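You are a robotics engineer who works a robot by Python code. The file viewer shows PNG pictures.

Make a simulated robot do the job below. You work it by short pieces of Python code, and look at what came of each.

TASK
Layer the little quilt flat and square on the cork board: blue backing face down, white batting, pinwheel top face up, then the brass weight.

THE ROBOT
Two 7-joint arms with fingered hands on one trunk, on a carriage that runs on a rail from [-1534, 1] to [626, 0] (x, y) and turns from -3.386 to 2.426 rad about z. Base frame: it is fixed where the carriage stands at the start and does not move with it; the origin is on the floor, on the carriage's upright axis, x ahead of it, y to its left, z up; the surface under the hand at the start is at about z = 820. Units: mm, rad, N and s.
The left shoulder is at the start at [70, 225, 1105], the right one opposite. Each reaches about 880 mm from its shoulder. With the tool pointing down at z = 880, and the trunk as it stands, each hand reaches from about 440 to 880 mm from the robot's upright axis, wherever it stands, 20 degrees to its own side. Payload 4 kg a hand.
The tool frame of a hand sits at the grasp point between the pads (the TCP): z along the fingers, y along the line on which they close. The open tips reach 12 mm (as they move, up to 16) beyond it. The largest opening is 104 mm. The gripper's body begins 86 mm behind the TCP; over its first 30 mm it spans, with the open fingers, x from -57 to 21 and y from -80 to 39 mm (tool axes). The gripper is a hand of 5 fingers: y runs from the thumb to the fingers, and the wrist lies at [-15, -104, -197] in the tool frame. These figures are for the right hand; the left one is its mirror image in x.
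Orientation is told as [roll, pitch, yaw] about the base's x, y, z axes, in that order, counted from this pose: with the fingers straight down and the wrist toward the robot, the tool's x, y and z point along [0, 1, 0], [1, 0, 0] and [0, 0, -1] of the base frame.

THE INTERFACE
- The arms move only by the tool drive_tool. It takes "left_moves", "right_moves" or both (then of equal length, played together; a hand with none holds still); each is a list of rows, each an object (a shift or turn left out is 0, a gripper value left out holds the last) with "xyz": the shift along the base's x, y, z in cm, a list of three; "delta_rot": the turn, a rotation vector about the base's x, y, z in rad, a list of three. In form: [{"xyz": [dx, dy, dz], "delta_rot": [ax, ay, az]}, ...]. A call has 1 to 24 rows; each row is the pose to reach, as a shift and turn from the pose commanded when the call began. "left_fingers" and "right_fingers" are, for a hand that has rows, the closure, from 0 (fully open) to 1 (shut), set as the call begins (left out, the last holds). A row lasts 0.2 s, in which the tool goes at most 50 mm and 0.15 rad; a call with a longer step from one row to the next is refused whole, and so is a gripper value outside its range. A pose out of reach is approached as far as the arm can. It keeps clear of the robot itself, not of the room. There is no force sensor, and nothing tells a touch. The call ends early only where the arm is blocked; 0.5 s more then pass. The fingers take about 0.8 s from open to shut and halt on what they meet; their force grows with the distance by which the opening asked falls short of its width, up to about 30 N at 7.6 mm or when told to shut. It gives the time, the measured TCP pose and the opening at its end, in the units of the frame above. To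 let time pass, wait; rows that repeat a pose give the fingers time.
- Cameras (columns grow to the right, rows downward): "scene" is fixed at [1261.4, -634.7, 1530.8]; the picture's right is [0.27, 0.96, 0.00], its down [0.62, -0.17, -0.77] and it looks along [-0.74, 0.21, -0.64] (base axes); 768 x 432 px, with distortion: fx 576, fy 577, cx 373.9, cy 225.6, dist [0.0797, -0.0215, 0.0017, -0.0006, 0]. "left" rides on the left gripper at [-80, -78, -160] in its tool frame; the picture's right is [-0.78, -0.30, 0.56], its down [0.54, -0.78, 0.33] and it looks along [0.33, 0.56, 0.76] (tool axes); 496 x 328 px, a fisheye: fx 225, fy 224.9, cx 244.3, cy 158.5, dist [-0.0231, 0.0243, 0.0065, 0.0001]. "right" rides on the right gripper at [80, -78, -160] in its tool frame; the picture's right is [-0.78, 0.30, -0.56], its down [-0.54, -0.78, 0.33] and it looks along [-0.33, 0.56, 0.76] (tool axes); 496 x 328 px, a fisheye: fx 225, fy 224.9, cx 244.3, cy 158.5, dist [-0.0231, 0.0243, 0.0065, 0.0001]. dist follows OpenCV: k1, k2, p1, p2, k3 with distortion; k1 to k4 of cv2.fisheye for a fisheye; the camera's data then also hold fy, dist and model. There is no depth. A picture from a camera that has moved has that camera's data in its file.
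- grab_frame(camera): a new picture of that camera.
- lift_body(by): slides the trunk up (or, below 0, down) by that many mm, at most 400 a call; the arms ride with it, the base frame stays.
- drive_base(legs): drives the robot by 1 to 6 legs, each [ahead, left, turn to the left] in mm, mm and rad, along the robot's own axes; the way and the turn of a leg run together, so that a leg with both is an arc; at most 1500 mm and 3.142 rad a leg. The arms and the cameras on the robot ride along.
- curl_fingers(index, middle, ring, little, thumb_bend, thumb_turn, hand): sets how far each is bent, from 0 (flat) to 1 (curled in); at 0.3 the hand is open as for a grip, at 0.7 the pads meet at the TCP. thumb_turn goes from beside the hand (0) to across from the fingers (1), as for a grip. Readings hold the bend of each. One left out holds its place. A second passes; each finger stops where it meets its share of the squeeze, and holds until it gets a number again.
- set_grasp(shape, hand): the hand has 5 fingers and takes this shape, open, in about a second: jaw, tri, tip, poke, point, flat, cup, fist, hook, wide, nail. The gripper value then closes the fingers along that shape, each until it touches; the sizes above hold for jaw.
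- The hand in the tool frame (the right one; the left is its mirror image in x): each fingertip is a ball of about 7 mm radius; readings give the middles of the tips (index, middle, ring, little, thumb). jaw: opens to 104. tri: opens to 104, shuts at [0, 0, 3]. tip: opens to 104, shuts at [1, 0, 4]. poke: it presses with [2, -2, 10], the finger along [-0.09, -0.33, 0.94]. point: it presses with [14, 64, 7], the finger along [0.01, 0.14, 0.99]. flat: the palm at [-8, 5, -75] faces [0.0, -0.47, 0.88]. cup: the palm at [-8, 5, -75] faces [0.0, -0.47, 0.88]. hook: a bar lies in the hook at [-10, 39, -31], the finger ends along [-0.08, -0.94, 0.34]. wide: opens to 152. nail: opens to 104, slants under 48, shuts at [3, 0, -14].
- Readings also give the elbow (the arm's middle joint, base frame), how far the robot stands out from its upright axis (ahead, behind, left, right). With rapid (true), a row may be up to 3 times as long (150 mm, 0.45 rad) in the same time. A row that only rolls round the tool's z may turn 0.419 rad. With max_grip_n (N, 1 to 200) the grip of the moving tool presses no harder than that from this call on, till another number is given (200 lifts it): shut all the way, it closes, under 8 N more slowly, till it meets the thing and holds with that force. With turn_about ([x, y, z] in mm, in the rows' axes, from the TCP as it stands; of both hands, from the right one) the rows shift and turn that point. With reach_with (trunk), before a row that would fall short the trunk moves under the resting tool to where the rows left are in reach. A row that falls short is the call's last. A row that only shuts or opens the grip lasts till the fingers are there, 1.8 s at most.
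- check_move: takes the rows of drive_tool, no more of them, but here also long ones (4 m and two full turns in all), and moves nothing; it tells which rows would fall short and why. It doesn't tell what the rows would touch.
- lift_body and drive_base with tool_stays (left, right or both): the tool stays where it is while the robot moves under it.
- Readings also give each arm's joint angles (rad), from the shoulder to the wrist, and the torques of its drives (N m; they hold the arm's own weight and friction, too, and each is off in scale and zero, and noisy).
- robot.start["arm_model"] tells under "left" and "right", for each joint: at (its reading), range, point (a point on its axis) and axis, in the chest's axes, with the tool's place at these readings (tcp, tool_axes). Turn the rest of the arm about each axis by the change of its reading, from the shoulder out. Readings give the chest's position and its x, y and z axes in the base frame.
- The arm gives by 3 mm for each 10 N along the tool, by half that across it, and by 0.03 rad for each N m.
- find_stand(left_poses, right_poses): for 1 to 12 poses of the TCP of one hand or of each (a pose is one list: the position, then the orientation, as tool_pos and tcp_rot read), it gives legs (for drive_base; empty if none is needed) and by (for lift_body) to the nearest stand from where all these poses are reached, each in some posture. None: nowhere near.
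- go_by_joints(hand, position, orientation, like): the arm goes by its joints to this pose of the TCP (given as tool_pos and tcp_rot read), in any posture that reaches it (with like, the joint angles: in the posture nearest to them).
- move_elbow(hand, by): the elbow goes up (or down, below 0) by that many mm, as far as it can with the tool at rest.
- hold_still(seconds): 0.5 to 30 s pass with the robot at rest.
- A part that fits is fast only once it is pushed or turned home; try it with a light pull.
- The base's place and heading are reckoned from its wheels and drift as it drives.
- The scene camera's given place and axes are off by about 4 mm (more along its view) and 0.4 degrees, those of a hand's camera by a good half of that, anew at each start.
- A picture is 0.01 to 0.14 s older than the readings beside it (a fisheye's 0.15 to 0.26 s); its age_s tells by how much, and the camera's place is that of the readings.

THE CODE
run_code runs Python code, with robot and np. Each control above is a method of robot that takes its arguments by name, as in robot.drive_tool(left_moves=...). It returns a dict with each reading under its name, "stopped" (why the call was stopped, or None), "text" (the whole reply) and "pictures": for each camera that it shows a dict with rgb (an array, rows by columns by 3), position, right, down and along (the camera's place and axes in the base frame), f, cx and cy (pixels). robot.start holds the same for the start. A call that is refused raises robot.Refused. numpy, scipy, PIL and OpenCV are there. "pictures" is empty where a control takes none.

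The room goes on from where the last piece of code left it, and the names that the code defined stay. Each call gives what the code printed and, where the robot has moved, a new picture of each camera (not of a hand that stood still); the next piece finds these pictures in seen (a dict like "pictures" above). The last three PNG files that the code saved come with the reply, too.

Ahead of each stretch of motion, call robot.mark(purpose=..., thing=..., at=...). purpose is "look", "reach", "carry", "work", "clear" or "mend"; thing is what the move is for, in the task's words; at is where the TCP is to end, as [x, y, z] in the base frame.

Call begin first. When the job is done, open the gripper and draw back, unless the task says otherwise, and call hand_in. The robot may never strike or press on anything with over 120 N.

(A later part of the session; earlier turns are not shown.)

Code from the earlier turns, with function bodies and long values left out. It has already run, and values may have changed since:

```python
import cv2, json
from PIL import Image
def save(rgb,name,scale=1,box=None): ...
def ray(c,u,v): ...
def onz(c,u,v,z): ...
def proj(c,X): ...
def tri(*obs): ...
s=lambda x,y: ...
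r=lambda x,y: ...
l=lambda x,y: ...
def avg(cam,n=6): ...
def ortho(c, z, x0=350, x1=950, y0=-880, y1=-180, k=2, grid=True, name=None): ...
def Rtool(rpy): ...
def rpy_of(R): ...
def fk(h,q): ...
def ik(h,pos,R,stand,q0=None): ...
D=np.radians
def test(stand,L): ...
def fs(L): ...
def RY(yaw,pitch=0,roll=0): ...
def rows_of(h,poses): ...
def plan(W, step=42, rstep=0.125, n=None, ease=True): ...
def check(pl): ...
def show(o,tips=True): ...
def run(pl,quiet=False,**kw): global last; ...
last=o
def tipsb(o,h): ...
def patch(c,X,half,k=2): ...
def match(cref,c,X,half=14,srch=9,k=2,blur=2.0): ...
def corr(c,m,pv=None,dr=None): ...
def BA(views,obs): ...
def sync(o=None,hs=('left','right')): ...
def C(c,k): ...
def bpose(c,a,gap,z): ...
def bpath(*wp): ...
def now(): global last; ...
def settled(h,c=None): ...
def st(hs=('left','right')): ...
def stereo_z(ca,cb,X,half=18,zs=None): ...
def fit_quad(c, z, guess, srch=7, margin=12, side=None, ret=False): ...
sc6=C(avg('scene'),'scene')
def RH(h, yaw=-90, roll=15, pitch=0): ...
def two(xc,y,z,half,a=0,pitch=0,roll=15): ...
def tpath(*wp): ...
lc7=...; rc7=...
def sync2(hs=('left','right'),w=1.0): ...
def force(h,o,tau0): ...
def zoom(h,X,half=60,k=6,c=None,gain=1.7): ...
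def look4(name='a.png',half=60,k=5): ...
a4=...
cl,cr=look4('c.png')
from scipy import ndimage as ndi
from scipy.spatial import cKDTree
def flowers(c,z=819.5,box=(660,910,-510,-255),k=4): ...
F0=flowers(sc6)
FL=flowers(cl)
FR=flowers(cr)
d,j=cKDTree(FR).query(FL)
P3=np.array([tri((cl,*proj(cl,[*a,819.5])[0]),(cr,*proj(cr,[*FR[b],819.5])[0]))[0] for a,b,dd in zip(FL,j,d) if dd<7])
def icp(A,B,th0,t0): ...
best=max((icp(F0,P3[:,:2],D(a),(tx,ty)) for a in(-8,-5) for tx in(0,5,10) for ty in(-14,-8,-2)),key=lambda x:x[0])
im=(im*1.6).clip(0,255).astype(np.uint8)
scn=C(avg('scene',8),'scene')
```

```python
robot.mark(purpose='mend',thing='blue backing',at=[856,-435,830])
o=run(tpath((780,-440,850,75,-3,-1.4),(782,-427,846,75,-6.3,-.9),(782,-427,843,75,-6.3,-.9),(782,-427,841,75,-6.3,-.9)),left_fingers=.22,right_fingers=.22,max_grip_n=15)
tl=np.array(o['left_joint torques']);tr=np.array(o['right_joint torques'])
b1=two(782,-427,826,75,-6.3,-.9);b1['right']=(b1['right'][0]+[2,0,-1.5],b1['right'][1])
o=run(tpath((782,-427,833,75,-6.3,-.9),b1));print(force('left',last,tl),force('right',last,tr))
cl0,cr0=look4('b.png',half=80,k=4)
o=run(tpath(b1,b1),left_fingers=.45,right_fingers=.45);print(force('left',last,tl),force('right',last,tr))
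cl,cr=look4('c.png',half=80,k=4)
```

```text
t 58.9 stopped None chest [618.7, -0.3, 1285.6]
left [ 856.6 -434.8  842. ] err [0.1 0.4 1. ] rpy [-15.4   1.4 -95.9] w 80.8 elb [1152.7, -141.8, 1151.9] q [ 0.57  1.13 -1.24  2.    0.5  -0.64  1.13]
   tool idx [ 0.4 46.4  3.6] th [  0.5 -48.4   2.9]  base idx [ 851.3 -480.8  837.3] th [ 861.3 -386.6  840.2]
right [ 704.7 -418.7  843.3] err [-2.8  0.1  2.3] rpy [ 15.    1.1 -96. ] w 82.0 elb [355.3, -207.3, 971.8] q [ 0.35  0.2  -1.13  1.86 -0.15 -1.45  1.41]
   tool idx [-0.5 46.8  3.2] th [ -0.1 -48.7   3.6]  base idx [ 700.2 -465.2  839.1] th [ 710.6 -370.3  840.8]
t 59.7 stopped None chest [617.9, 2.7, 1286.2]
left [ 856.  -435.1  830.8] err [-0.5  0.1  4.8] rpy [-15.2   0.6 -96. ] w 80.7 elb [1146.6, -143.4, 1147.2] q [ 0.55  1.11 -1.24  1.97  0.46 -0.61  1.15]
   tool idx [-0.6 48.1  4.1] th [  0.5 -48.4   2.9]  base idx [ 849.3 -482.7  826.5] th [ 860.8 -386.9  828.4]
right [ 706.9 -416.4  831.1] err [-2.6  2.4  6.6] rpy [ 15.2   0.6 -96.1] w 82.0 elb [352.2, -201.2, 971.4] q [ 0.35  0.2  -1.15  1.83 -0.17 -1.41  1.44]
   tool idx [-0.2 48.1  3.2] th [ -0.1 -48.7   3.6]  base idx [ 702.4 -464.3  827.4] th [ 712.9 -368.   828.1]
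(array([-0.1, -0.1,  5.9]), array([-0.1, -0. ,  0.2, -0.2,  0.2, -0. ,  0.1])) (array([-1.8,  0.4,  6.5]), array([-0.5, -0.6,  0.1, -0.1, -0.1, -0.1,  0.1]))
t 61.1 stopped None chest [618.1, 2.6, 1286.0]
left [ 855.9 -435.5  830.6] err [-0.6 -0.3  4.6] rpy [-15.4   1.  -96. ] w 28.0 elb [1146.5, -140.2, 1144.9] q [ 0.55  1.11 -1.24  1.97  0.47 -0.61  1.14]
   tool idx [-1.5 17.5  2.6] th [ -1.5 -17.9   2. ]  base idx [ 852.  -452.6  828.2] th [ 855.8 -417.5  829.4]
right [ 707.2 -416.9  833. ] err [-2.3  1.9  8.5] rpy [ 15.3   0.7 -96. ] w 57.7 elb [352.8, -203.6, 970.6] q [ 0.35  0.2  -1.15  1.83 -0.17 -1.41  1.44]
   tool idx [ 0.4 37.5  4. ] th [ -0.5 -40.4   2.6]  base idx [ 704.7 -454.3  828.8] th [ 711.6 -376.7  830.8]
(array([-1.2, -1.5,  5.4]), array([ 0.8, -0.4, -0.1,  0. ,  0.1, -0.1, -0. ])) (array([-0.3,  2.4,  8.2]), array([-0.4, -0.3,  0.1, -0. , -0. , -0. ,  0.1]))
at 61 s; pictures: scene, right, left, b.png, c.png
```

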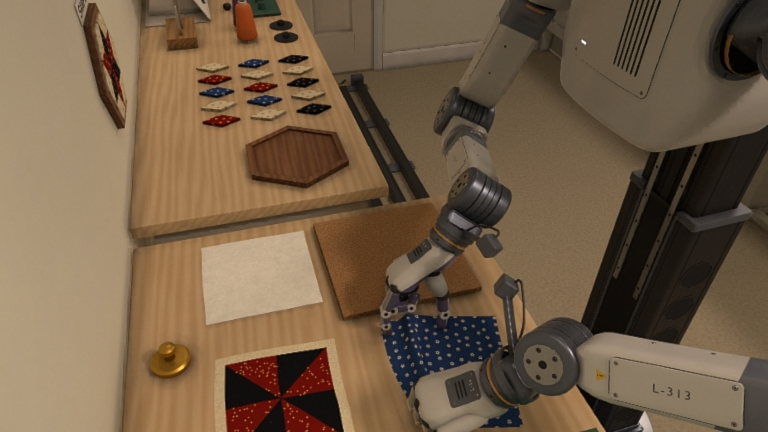

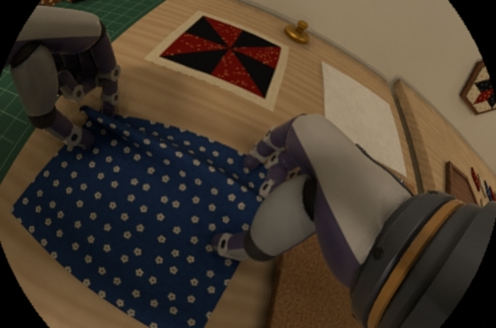

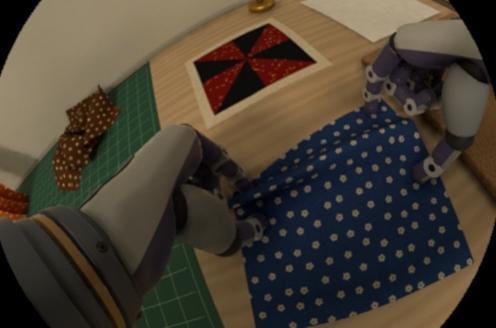

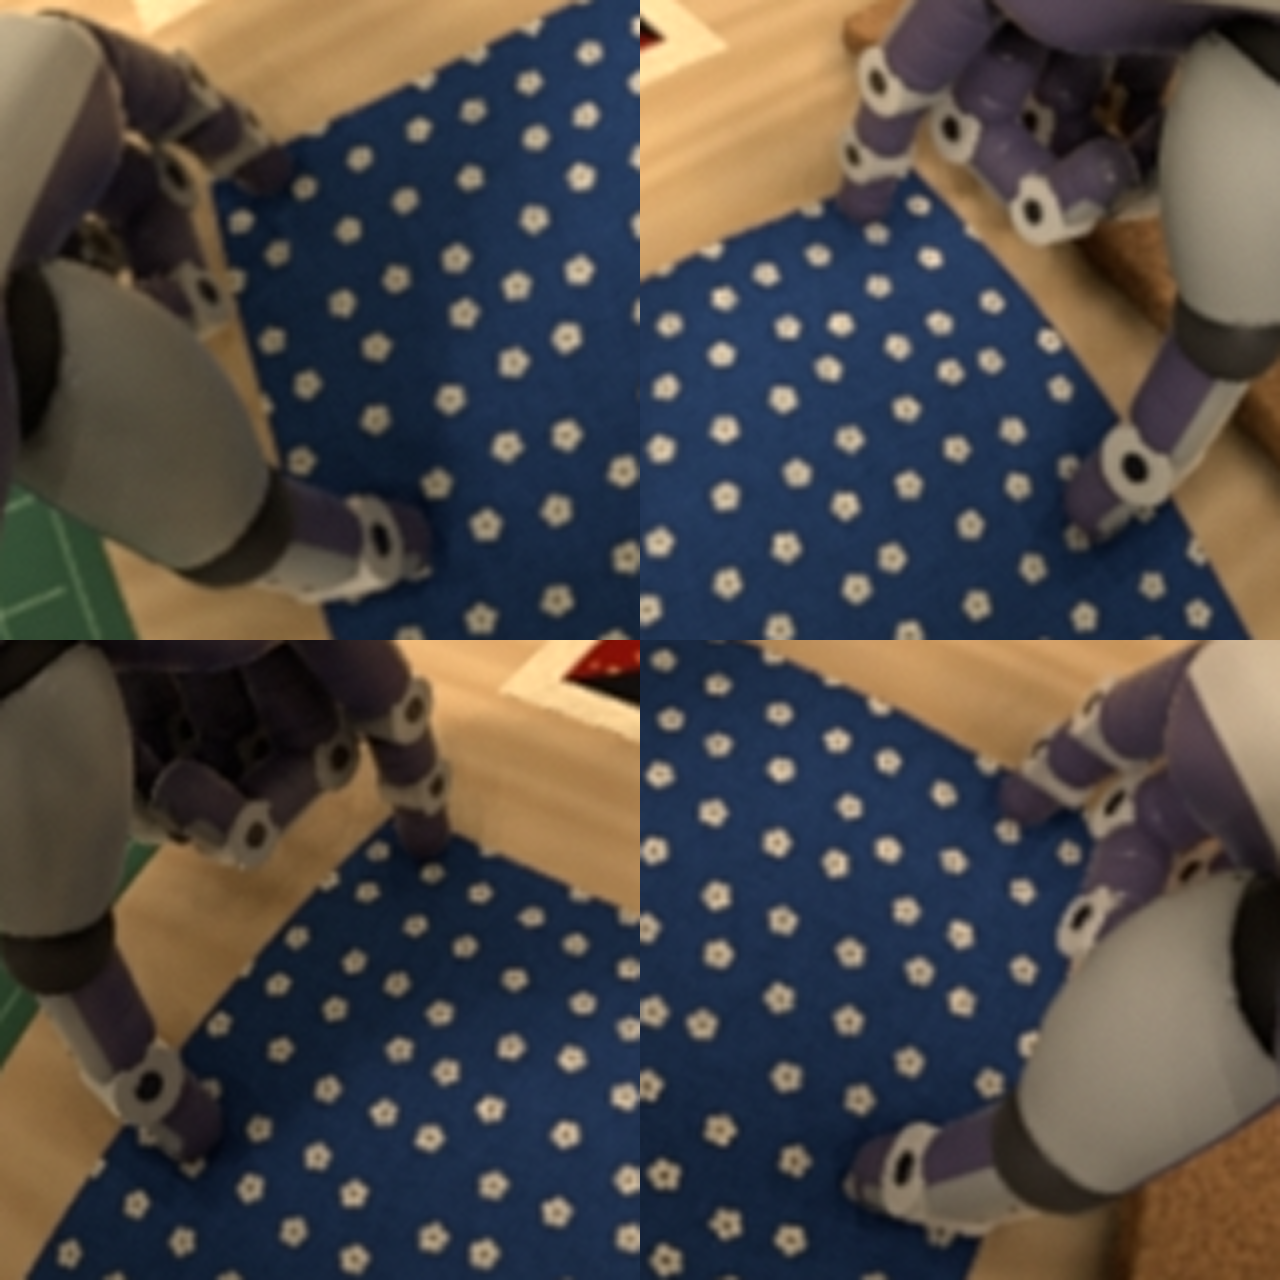

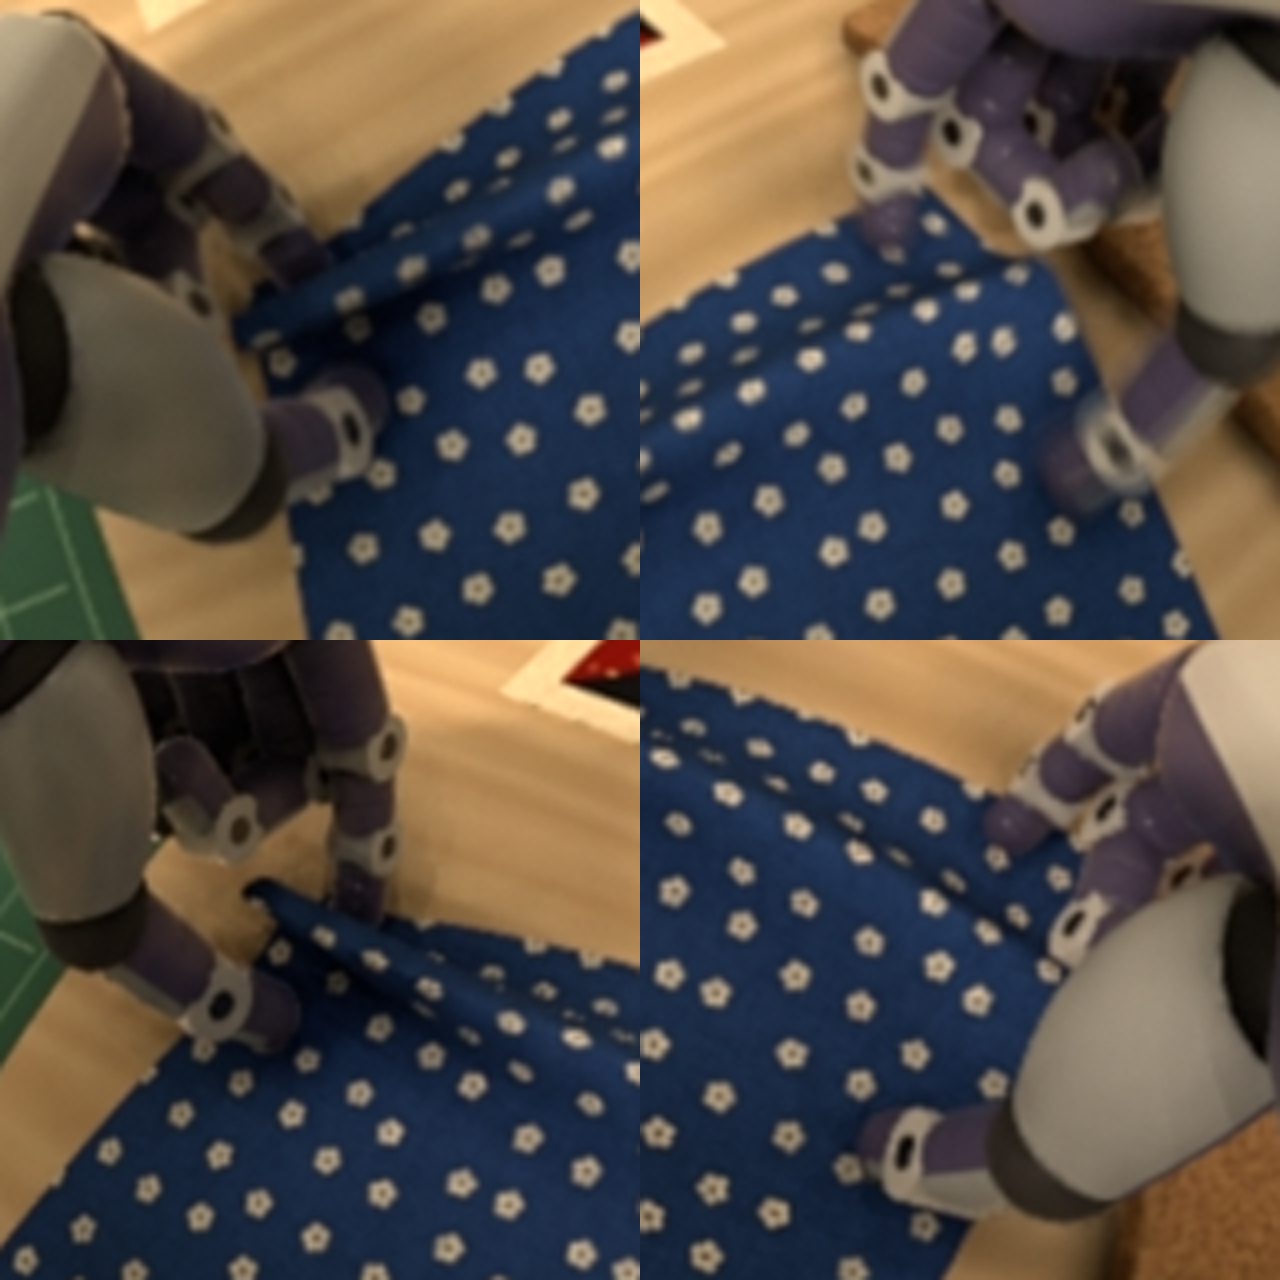

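```python
def up(b,dz,dy=0,dx=0):return {h:(b[h][0]+[dx,dy,dz],b[h][1]) for h in b}
o=run(tpath(b1,b1,b1,up(b1,2),up(b1,4),up(b1,5)),left_fingers=1,right_fingers=1,max_grip_n=10);print(force('left',last,tl),force('right',last,tr))
cl,cr=look4('c.png',half=60,k=5)
```

```text
t 63.3 stopped None chest [618.7, -0.3, 1284.9]
left [ 856.1 -434.1  832.3] err [-0.4  1.1  1.3] rpy [-15.2   1.4 -96. ] w 10.1 elb [1145.5, -140.1, 1148.8] q [ 0.55  1.11 -1.24  1.98  0.48 -0.63  1.14]
   tool idx [-1.7  8.2  3.2] th [-0.8 -7.9  1.5]  base idx [ 852.8 -441.9  829.5] th [ 855.8 -426.1  831.3]
right [ 706.5 -418.6  832.3] err [-3.   0.2  2.8] rpy [ 15.    1.2 -96.1] w 13.2 elb [352.8, -203.6, 970.6] q [ 0.35  0.2  -1.15  1.83 -0.16 -1.42  1.43]
   tool idx [ 1.2 11.4  2.8] th [-0.2 -9.3  1.5]  base idx [ 707.2 -430.1  829.7] th [ 707.7 -409.3  831. ]
(array([-0.9, -1.3, -1.9]), array([ 0.7,  0.1, -0.3, -0.1,  0.1,  0. , -0. ])) (array([-0.3,  0. , -0.4]), array([-0.2, -0.7,  0. , -0.1, -0.1, -0.1,  0.1]))
at 64 s; pictures: scene, right, left, c.png
```

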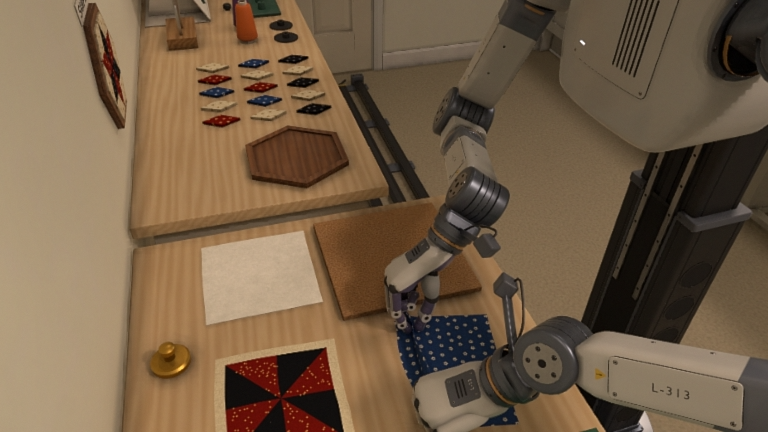

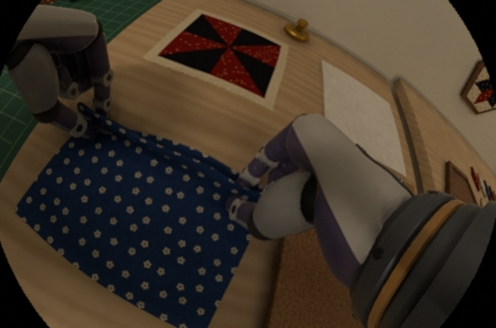

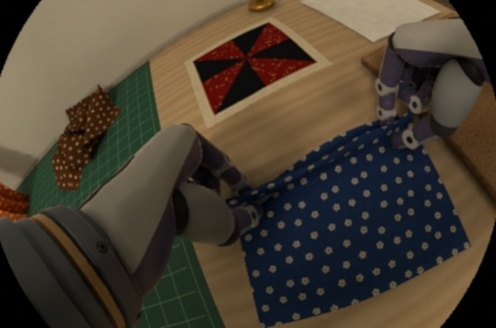

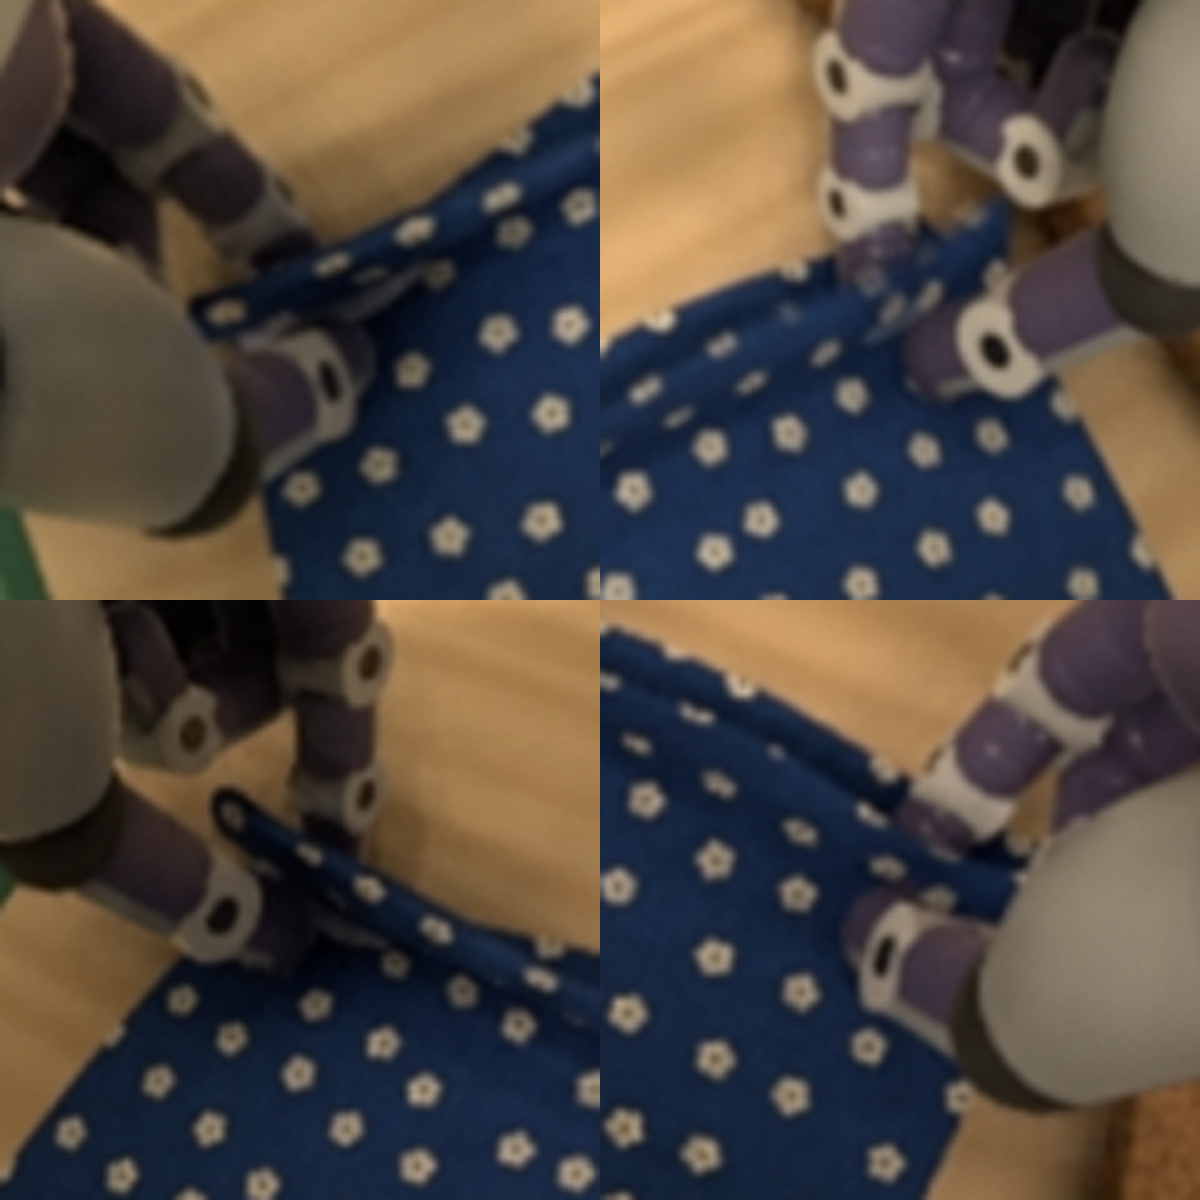

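```python
robot.mark(purpose='carry',thing='blue backing',at=[614,-330,845])
o=run(plan(tpath((782,-425,850,75,-5.5,-.5),(782,-412,900,75,-3,0)),step=22))
cl,cr=look4('c.png',half=80,k=4)
save(avg('scene',3)['rgb'],'a.png',4,(330,230,620,432))
```

```text
t 65.5 stopped None chest [618.7, -0.2, 1285.0]
left [ 856.5 -416.7  901.4] err [-0.4 -0.8  1.4] rpy [-15.1   0.3 -93. ] w 10.6 elb [1164.2, -122.3, 1180.9] q [ 0.59  1.24 -1.19  2.21  0.48 -0.77  1.25]
   tool idx [-1.3  8.   2.4] th [-1.1 -7.2  1.9]  base idx [ 854.2 -424.6  899.4] th [ 855.3 -409.4  899.9]
right [ 704.3 -407.4  899.8] err [-2.8  0.7 -0.2] rpy [ 15.    0.3 -93.2] w 0.1 elb [354.5, -222.7, 977.6] q [ 0.39  0.2  -1.12  2.02 -0.1  -1.59  1.35]
   tool idx [0.5 6.6 5. ] th [-0.8 -6.5  4.3]  base idx [ 705.7 -414.1  895.1] th [ 705.  -400.9  895.5]
at 67 s; pictures: scene, right, left, c.png, a.png
```

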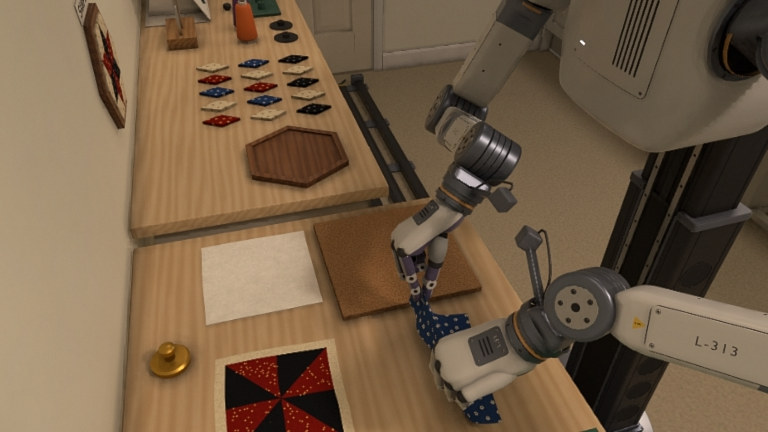

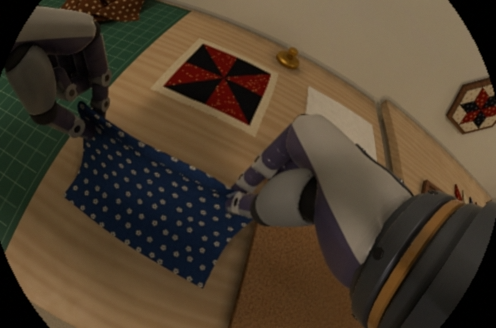

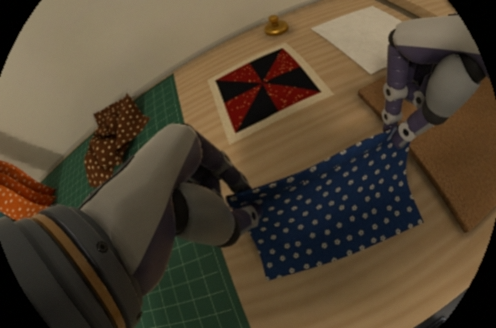

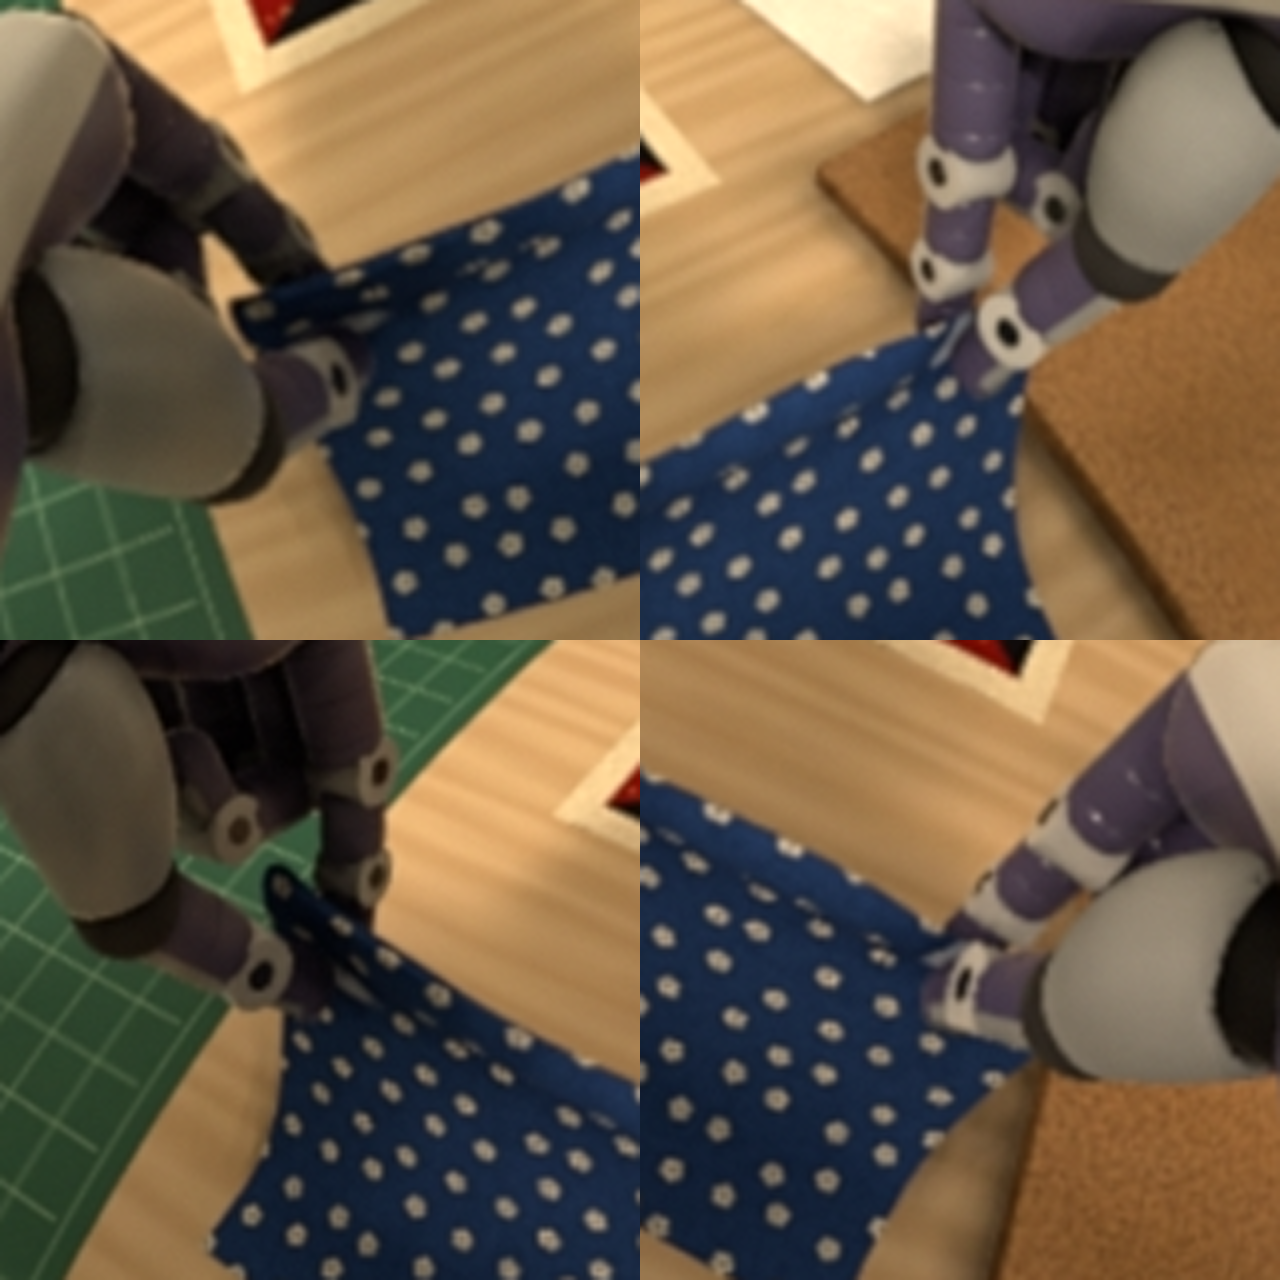

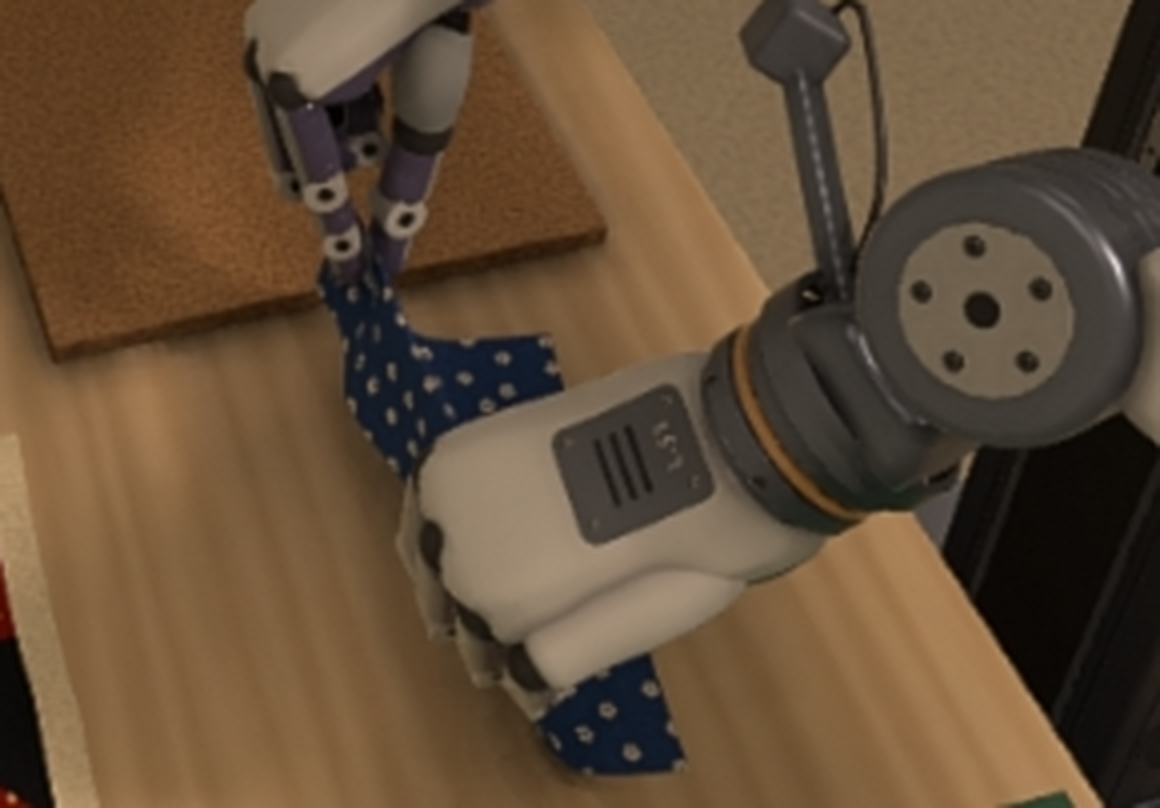

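```python
pl=plan(tpath((775,-408,962,75.5,0,0),(690,-450,990,76,0,0),(539,-500,988,76,0,0)),step=28);t=check(pl);print(len(pl['left']),t[:200])
if t.startswith('every'):
    o=run(pl);st()
    cl,cr=look4('c.png',half=100,k=3)
    scn=C(avg('scene',3),'scene');save(scn['rgb'],'a.png',4,(260,100,560,340))
```

```text
14 every row is in reach
left fingertips at the last pose, as now bent (base frame): [[614.0, -508.0, 987.0], [638.0, -499.0, 1042.0], [656.0, -496.0, 1044.0], [668.0, -495.0, 1046.0], [614.0, -493.0, 98
t 74.4 stopped None chest [619.1, -0.4, 1284.2]
left [ 614.3 -500.4  989.7] err [-0.7 -0.4  1.7] rpy [-14.8   0.2 -90.1] w 8.5 elb [981.2, -316.7, 1102.7] q [ 0.94  0.43 -1.23  2.    0.48 -1.46  1.4 ]
   tool idx [-1.2  8.4  4. ] th [-1.1 -7.2  1.9]  base idx [ 612.1 -508.8  986.1] th [ 612.8 -493.2  988.2]
right [ 461.7 -500.2  990.4] err [-1.3 -0.2  2.4] rpy [ 15.   -0.1 -90. ] w 0.1 elb [170.3, -200.3, 1059.9] q [ 0.39  0.78 -0.52  2.21  0.6  -1.39  0.96]
   tool idx [0.5 6.6 5. ] th [-0.8 -6.5  4.3]  base idx [ 463.5 -506.8  985.7] th [ 462.  -493.7  986. ]
left settled [ 615.8 -501.   989.8] err [ 0.8 -1.   1.8] [-15.    0.1 -90.1]
right settled [ 463.6 -500.1  990.5] err [ 0.6 -0.1  2.5] [ 15.    0.1 -90.1]
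at 76 s; pictures: scene, right, left, c.png, a.png
```

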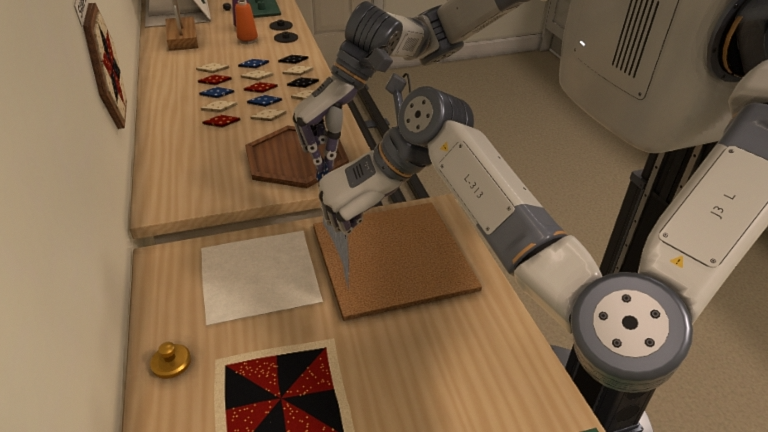

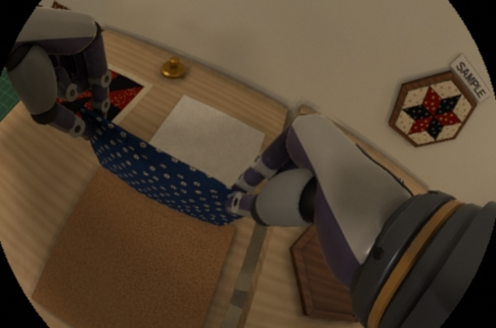

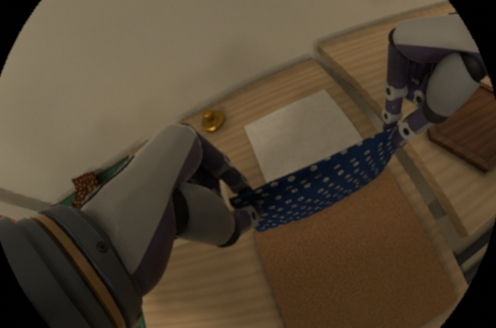

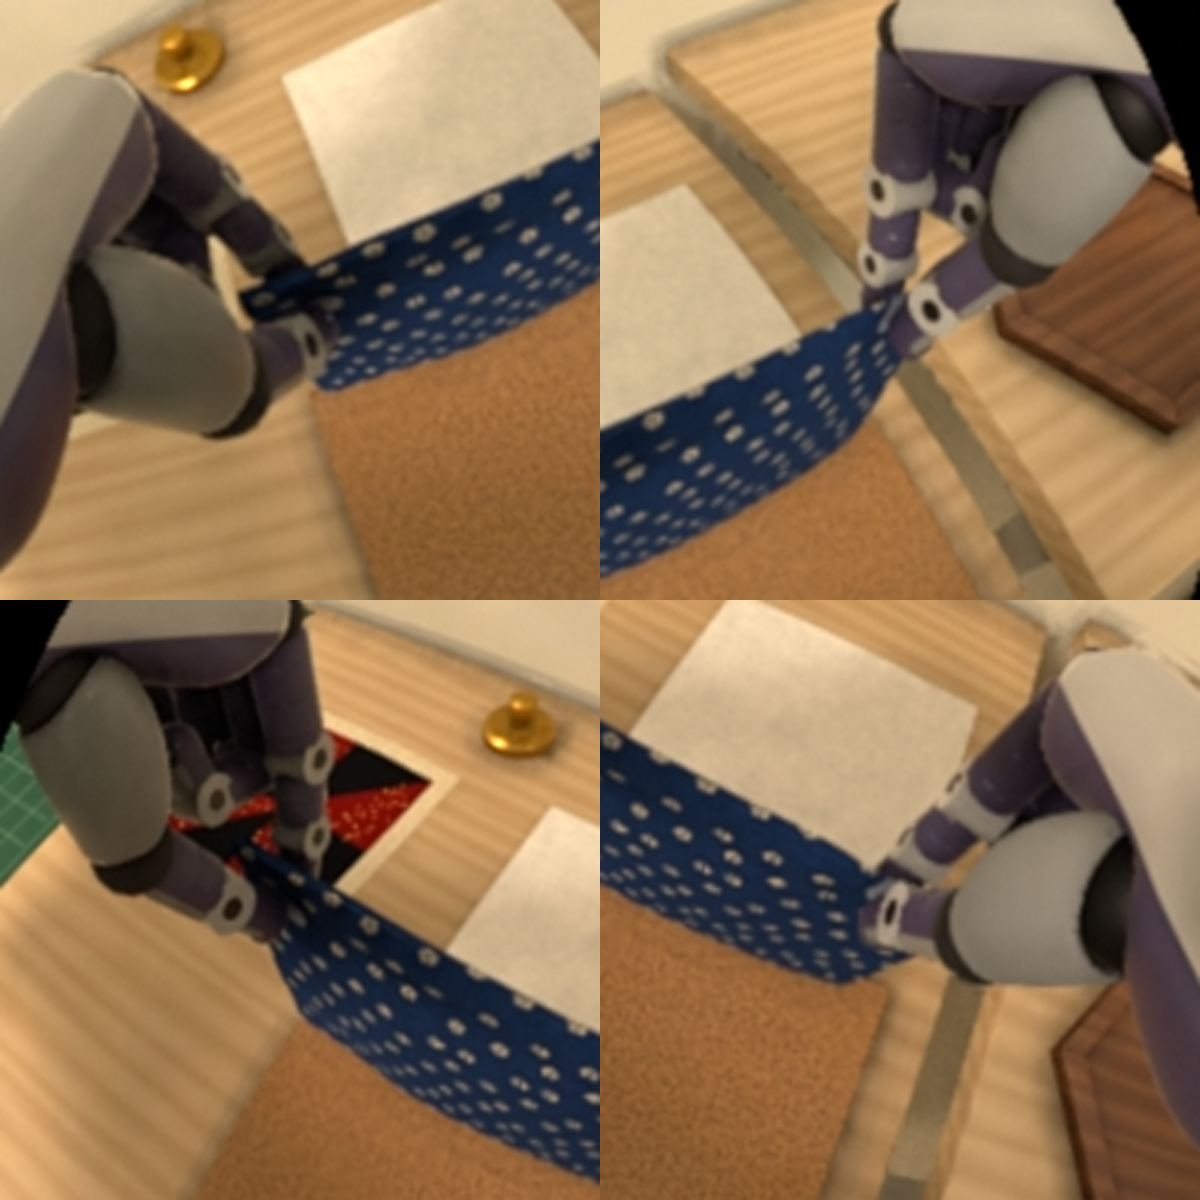

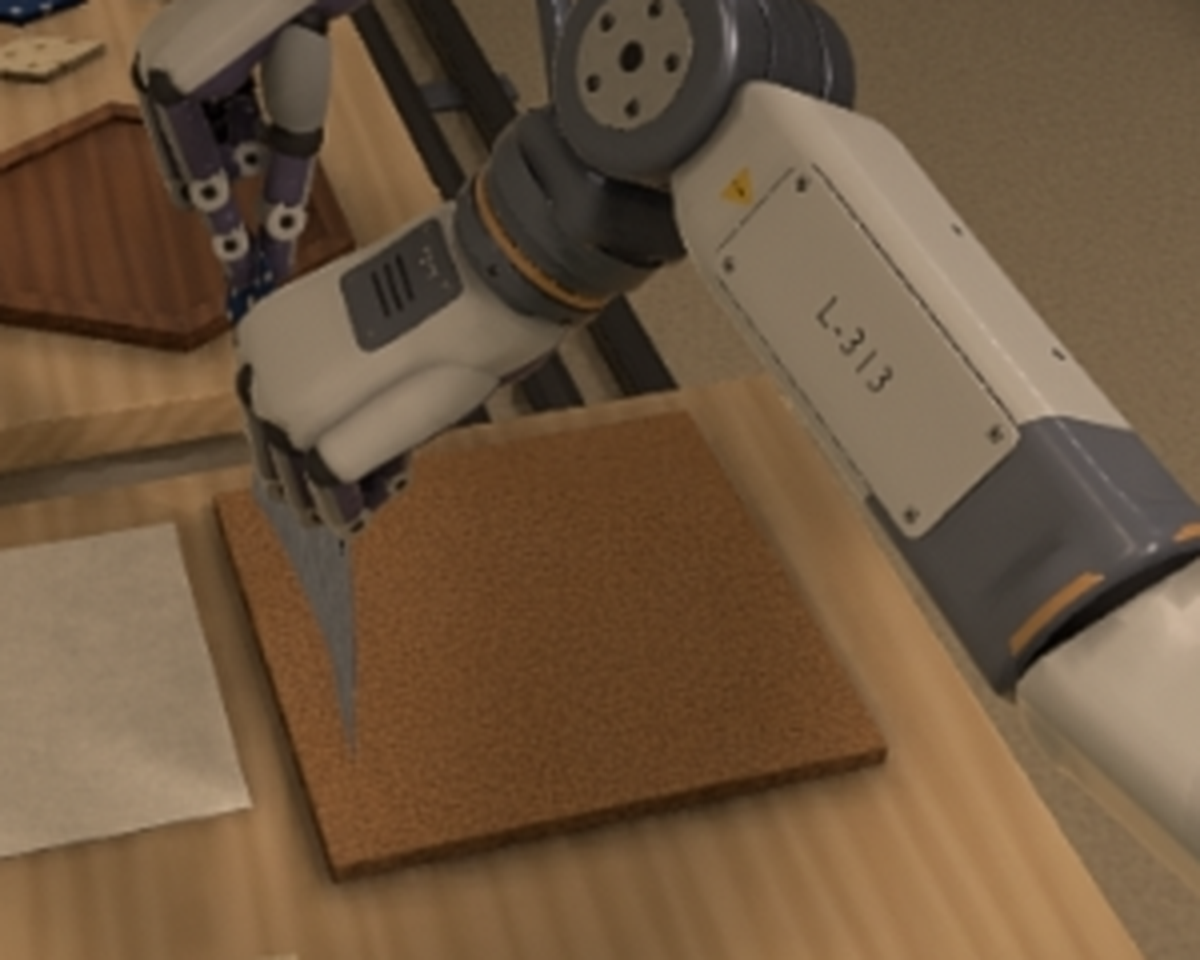

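```python
qB=fit_quad(scn,829,[(420,-519),(660,-517),(659,-277),(419,-279)],srch=5)
print(tri((scn,348.2,291.5),(cr,101,164)))
ortho(scn,829,390,690,-550,-250,4,name='a.png')
save((cl['rgb'][110:260,220:430]*1.7).clip(0,255),'b.png',6);save((cr['rgb'][100:250,60:270]*1.7).clip(0,255),'c.png',6)
```

```text
corners [[424.0, -520.5], [661.2, -518.4], [659.6, -277.8], [418.6, -281.0]] ctr [ 540.9 -399.4] sides [237.2 240.6 240.9 239.5] ang [0.5 0.4 0.8 1.3] [(73, 73), (73, 73), (38, 73), (46, 73)]
(array([ 644.4, -505.7,  865.5]), [0.9, 0.9])
at 76 s; pictures: a.png, b.png, c.png
```

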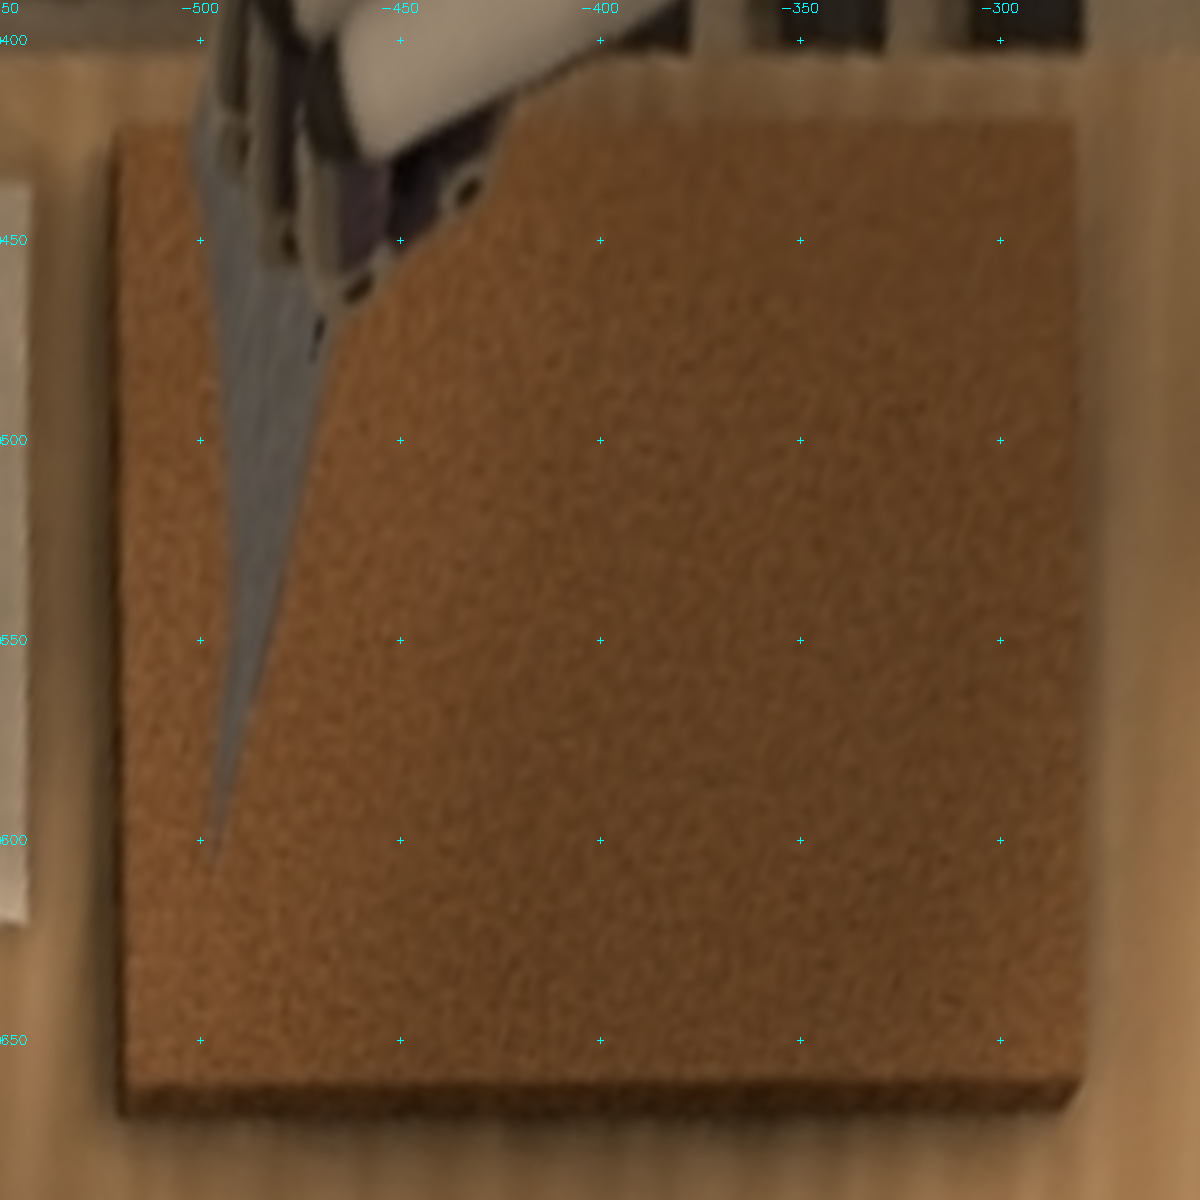

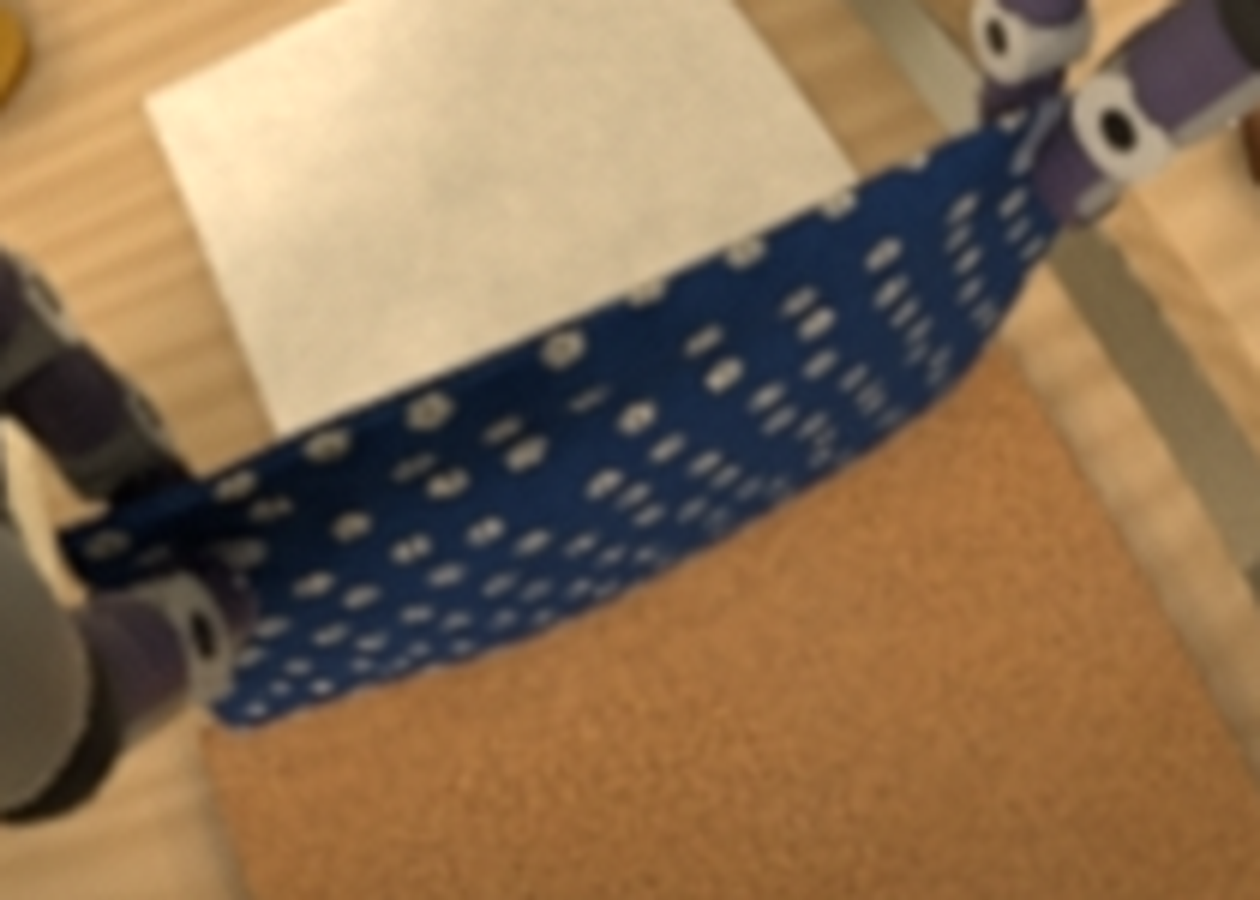

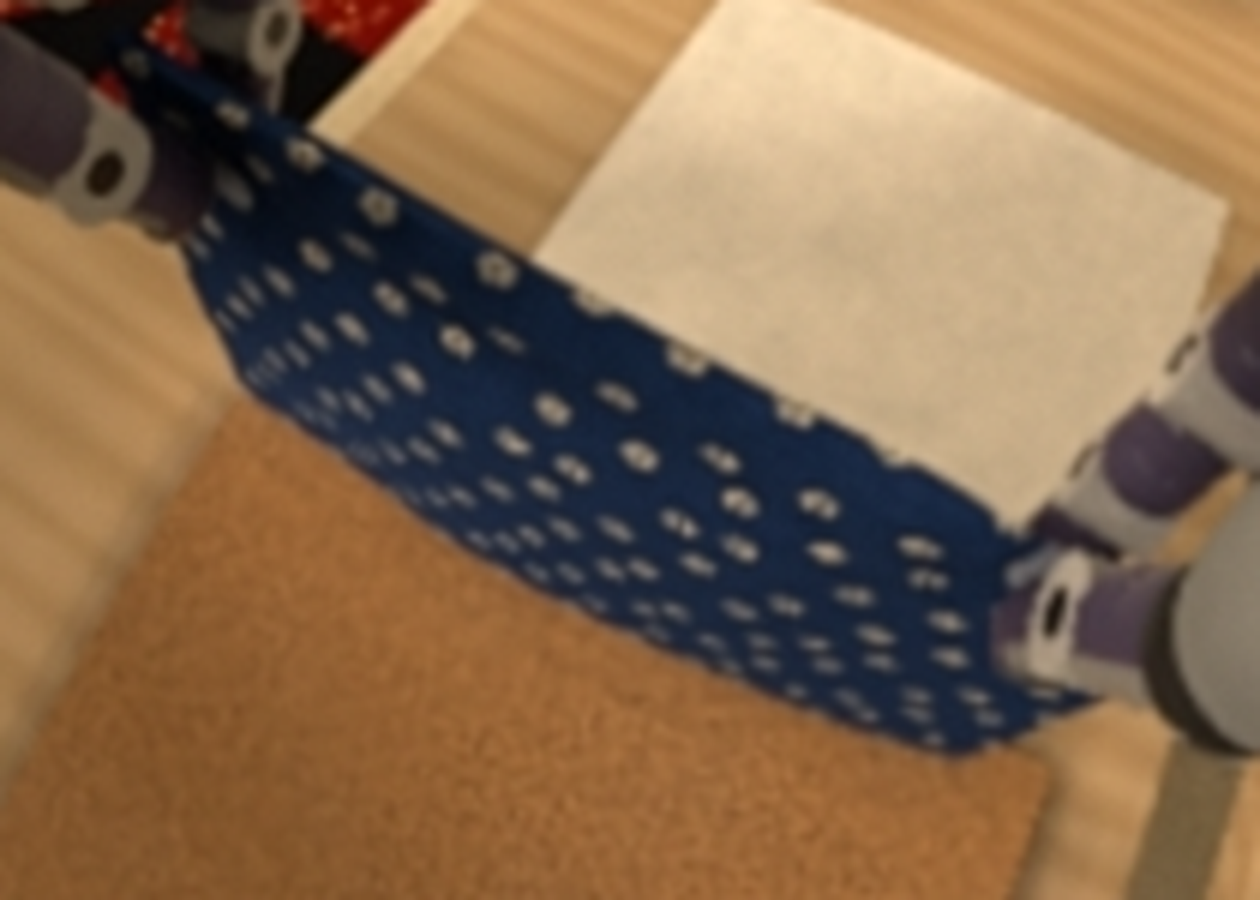

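```python
print(tri((scn,323.5,223.5),(cl,378,176)),tri((cr,218.3,225.8),(cl,378,176)),tri((cr,218.3,225.8),(scn,323.5,223.5)))
print(tri((scn,348.2,291.5),(cr,101,164),(cl,254,228)))
```

```text
(array([ 451.3, -505.4,  849.2]), [0.2, 0.2]) (array([ 451. , -506.4,  849.1]), [0.8, 0.8]) (array([ 451.4, -506.1,  849.8]), [0.9, 0.9])
(array([ 645.9, -507.7,  867.4]), [2.6, 2.8, 4.4])
at 76 s; pictures: none, as the robot has not moved
```

```python
def laypose(xl,xr,y,z,dv,f,pitch=0,roll=15):
    # dv: extra cloth length at the right pinch; f: 0 hanging .. 1 lying
    dy,dz=dv/2*np.sin(f*np.pi/2),dv/2*np.cos(f*np.pi/2)
    return {'left':(np.array([xl,y-dy,z-dz]),RH('left',-90,roll,pitch)),'right':(np.array([xr,y+dy,z+dz]),RH('right',-90,roll,pitch))}
xl,xr=617.5,466
wp=[laypose(xl,xr,-502,966,12,0),laypose(xl,xr,-490,955,12,.05),laypose(xl,xr,-470,942,12,.15),laypose(xl,xr,-449,920,12,.35,4),laypose(xl,xr,-422,891,12,.65,10),laypose(xl,xr,-400,866,12,.9,15),laypose(xl,xr,-388,852,12,1,18)]
pl=plan(tpath(*wp),step=16);t=check(pl);print(len(pl['left']),t[:100])
if t.startswith('every'):
    o=run(pl);st()
    cl=C(avg('left',3),'left');cr=C(avg('right',3),'right');scn=C(avg('scene',3),'scene')
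    ortho(scn,831,390,690,-550,-250,3.5,name='a.png');ortho(cl,831,390,690,-550,-250,3.5,name='b.png');ortho(cr,831,390,690,-550,-250,3.5,name='c.png')
```

```text
15 every row is in reach
left fingertips at the last pose, as now bent (base frame): [[616.0, -403.0, 8
t 83.4 stopped None chest [619.1, -0.3, 1284.7]
left [ 618.5 -393.9  852.5] err [1.  0.1 0.5] rpy [-15.1 -17.8 -89.7] w 8.5 elb [1002.4, -208.4, 1017.8] q [ 0.53  0.51 -1.56  2.06 -0.44 -1.31  1.71]
   tool idx [-1.2  8.4  4. ] th [-1.1 -7.2  1.9]  base idx [ 616.4 -403.   851.7] th [ 616.9 -387.5  848.8]
right [ 462.7 -382.3  855.1] err [-3.3 -0.3  3.1] rpy [ 14.7 -18.2 -89.9] w 0.1 elb [166.3, -6.8, 1043.3] q [-0.41  0.76 -0.5   2.26 -0.38 -0.74  1.25]
   tool idx [0.5 6.6 5. ] th [-0.8 -6.5  4.3]  base idx [ 464.5 -390.   852.7] th [ 463.  -377.5  848.9]
left settled [ 618.3 -395.   853.6] err [ 0.8 -1.   1.6] [-15.2 -17.8 -89.6]
right settled [ 462.9 -383.4  855.6] err [-3.1 -1.4  3.6] [ 14.9 -18.1 -90. ]
at 84 s; pictures: scene, right, left, a.png, b.png, c.png
```

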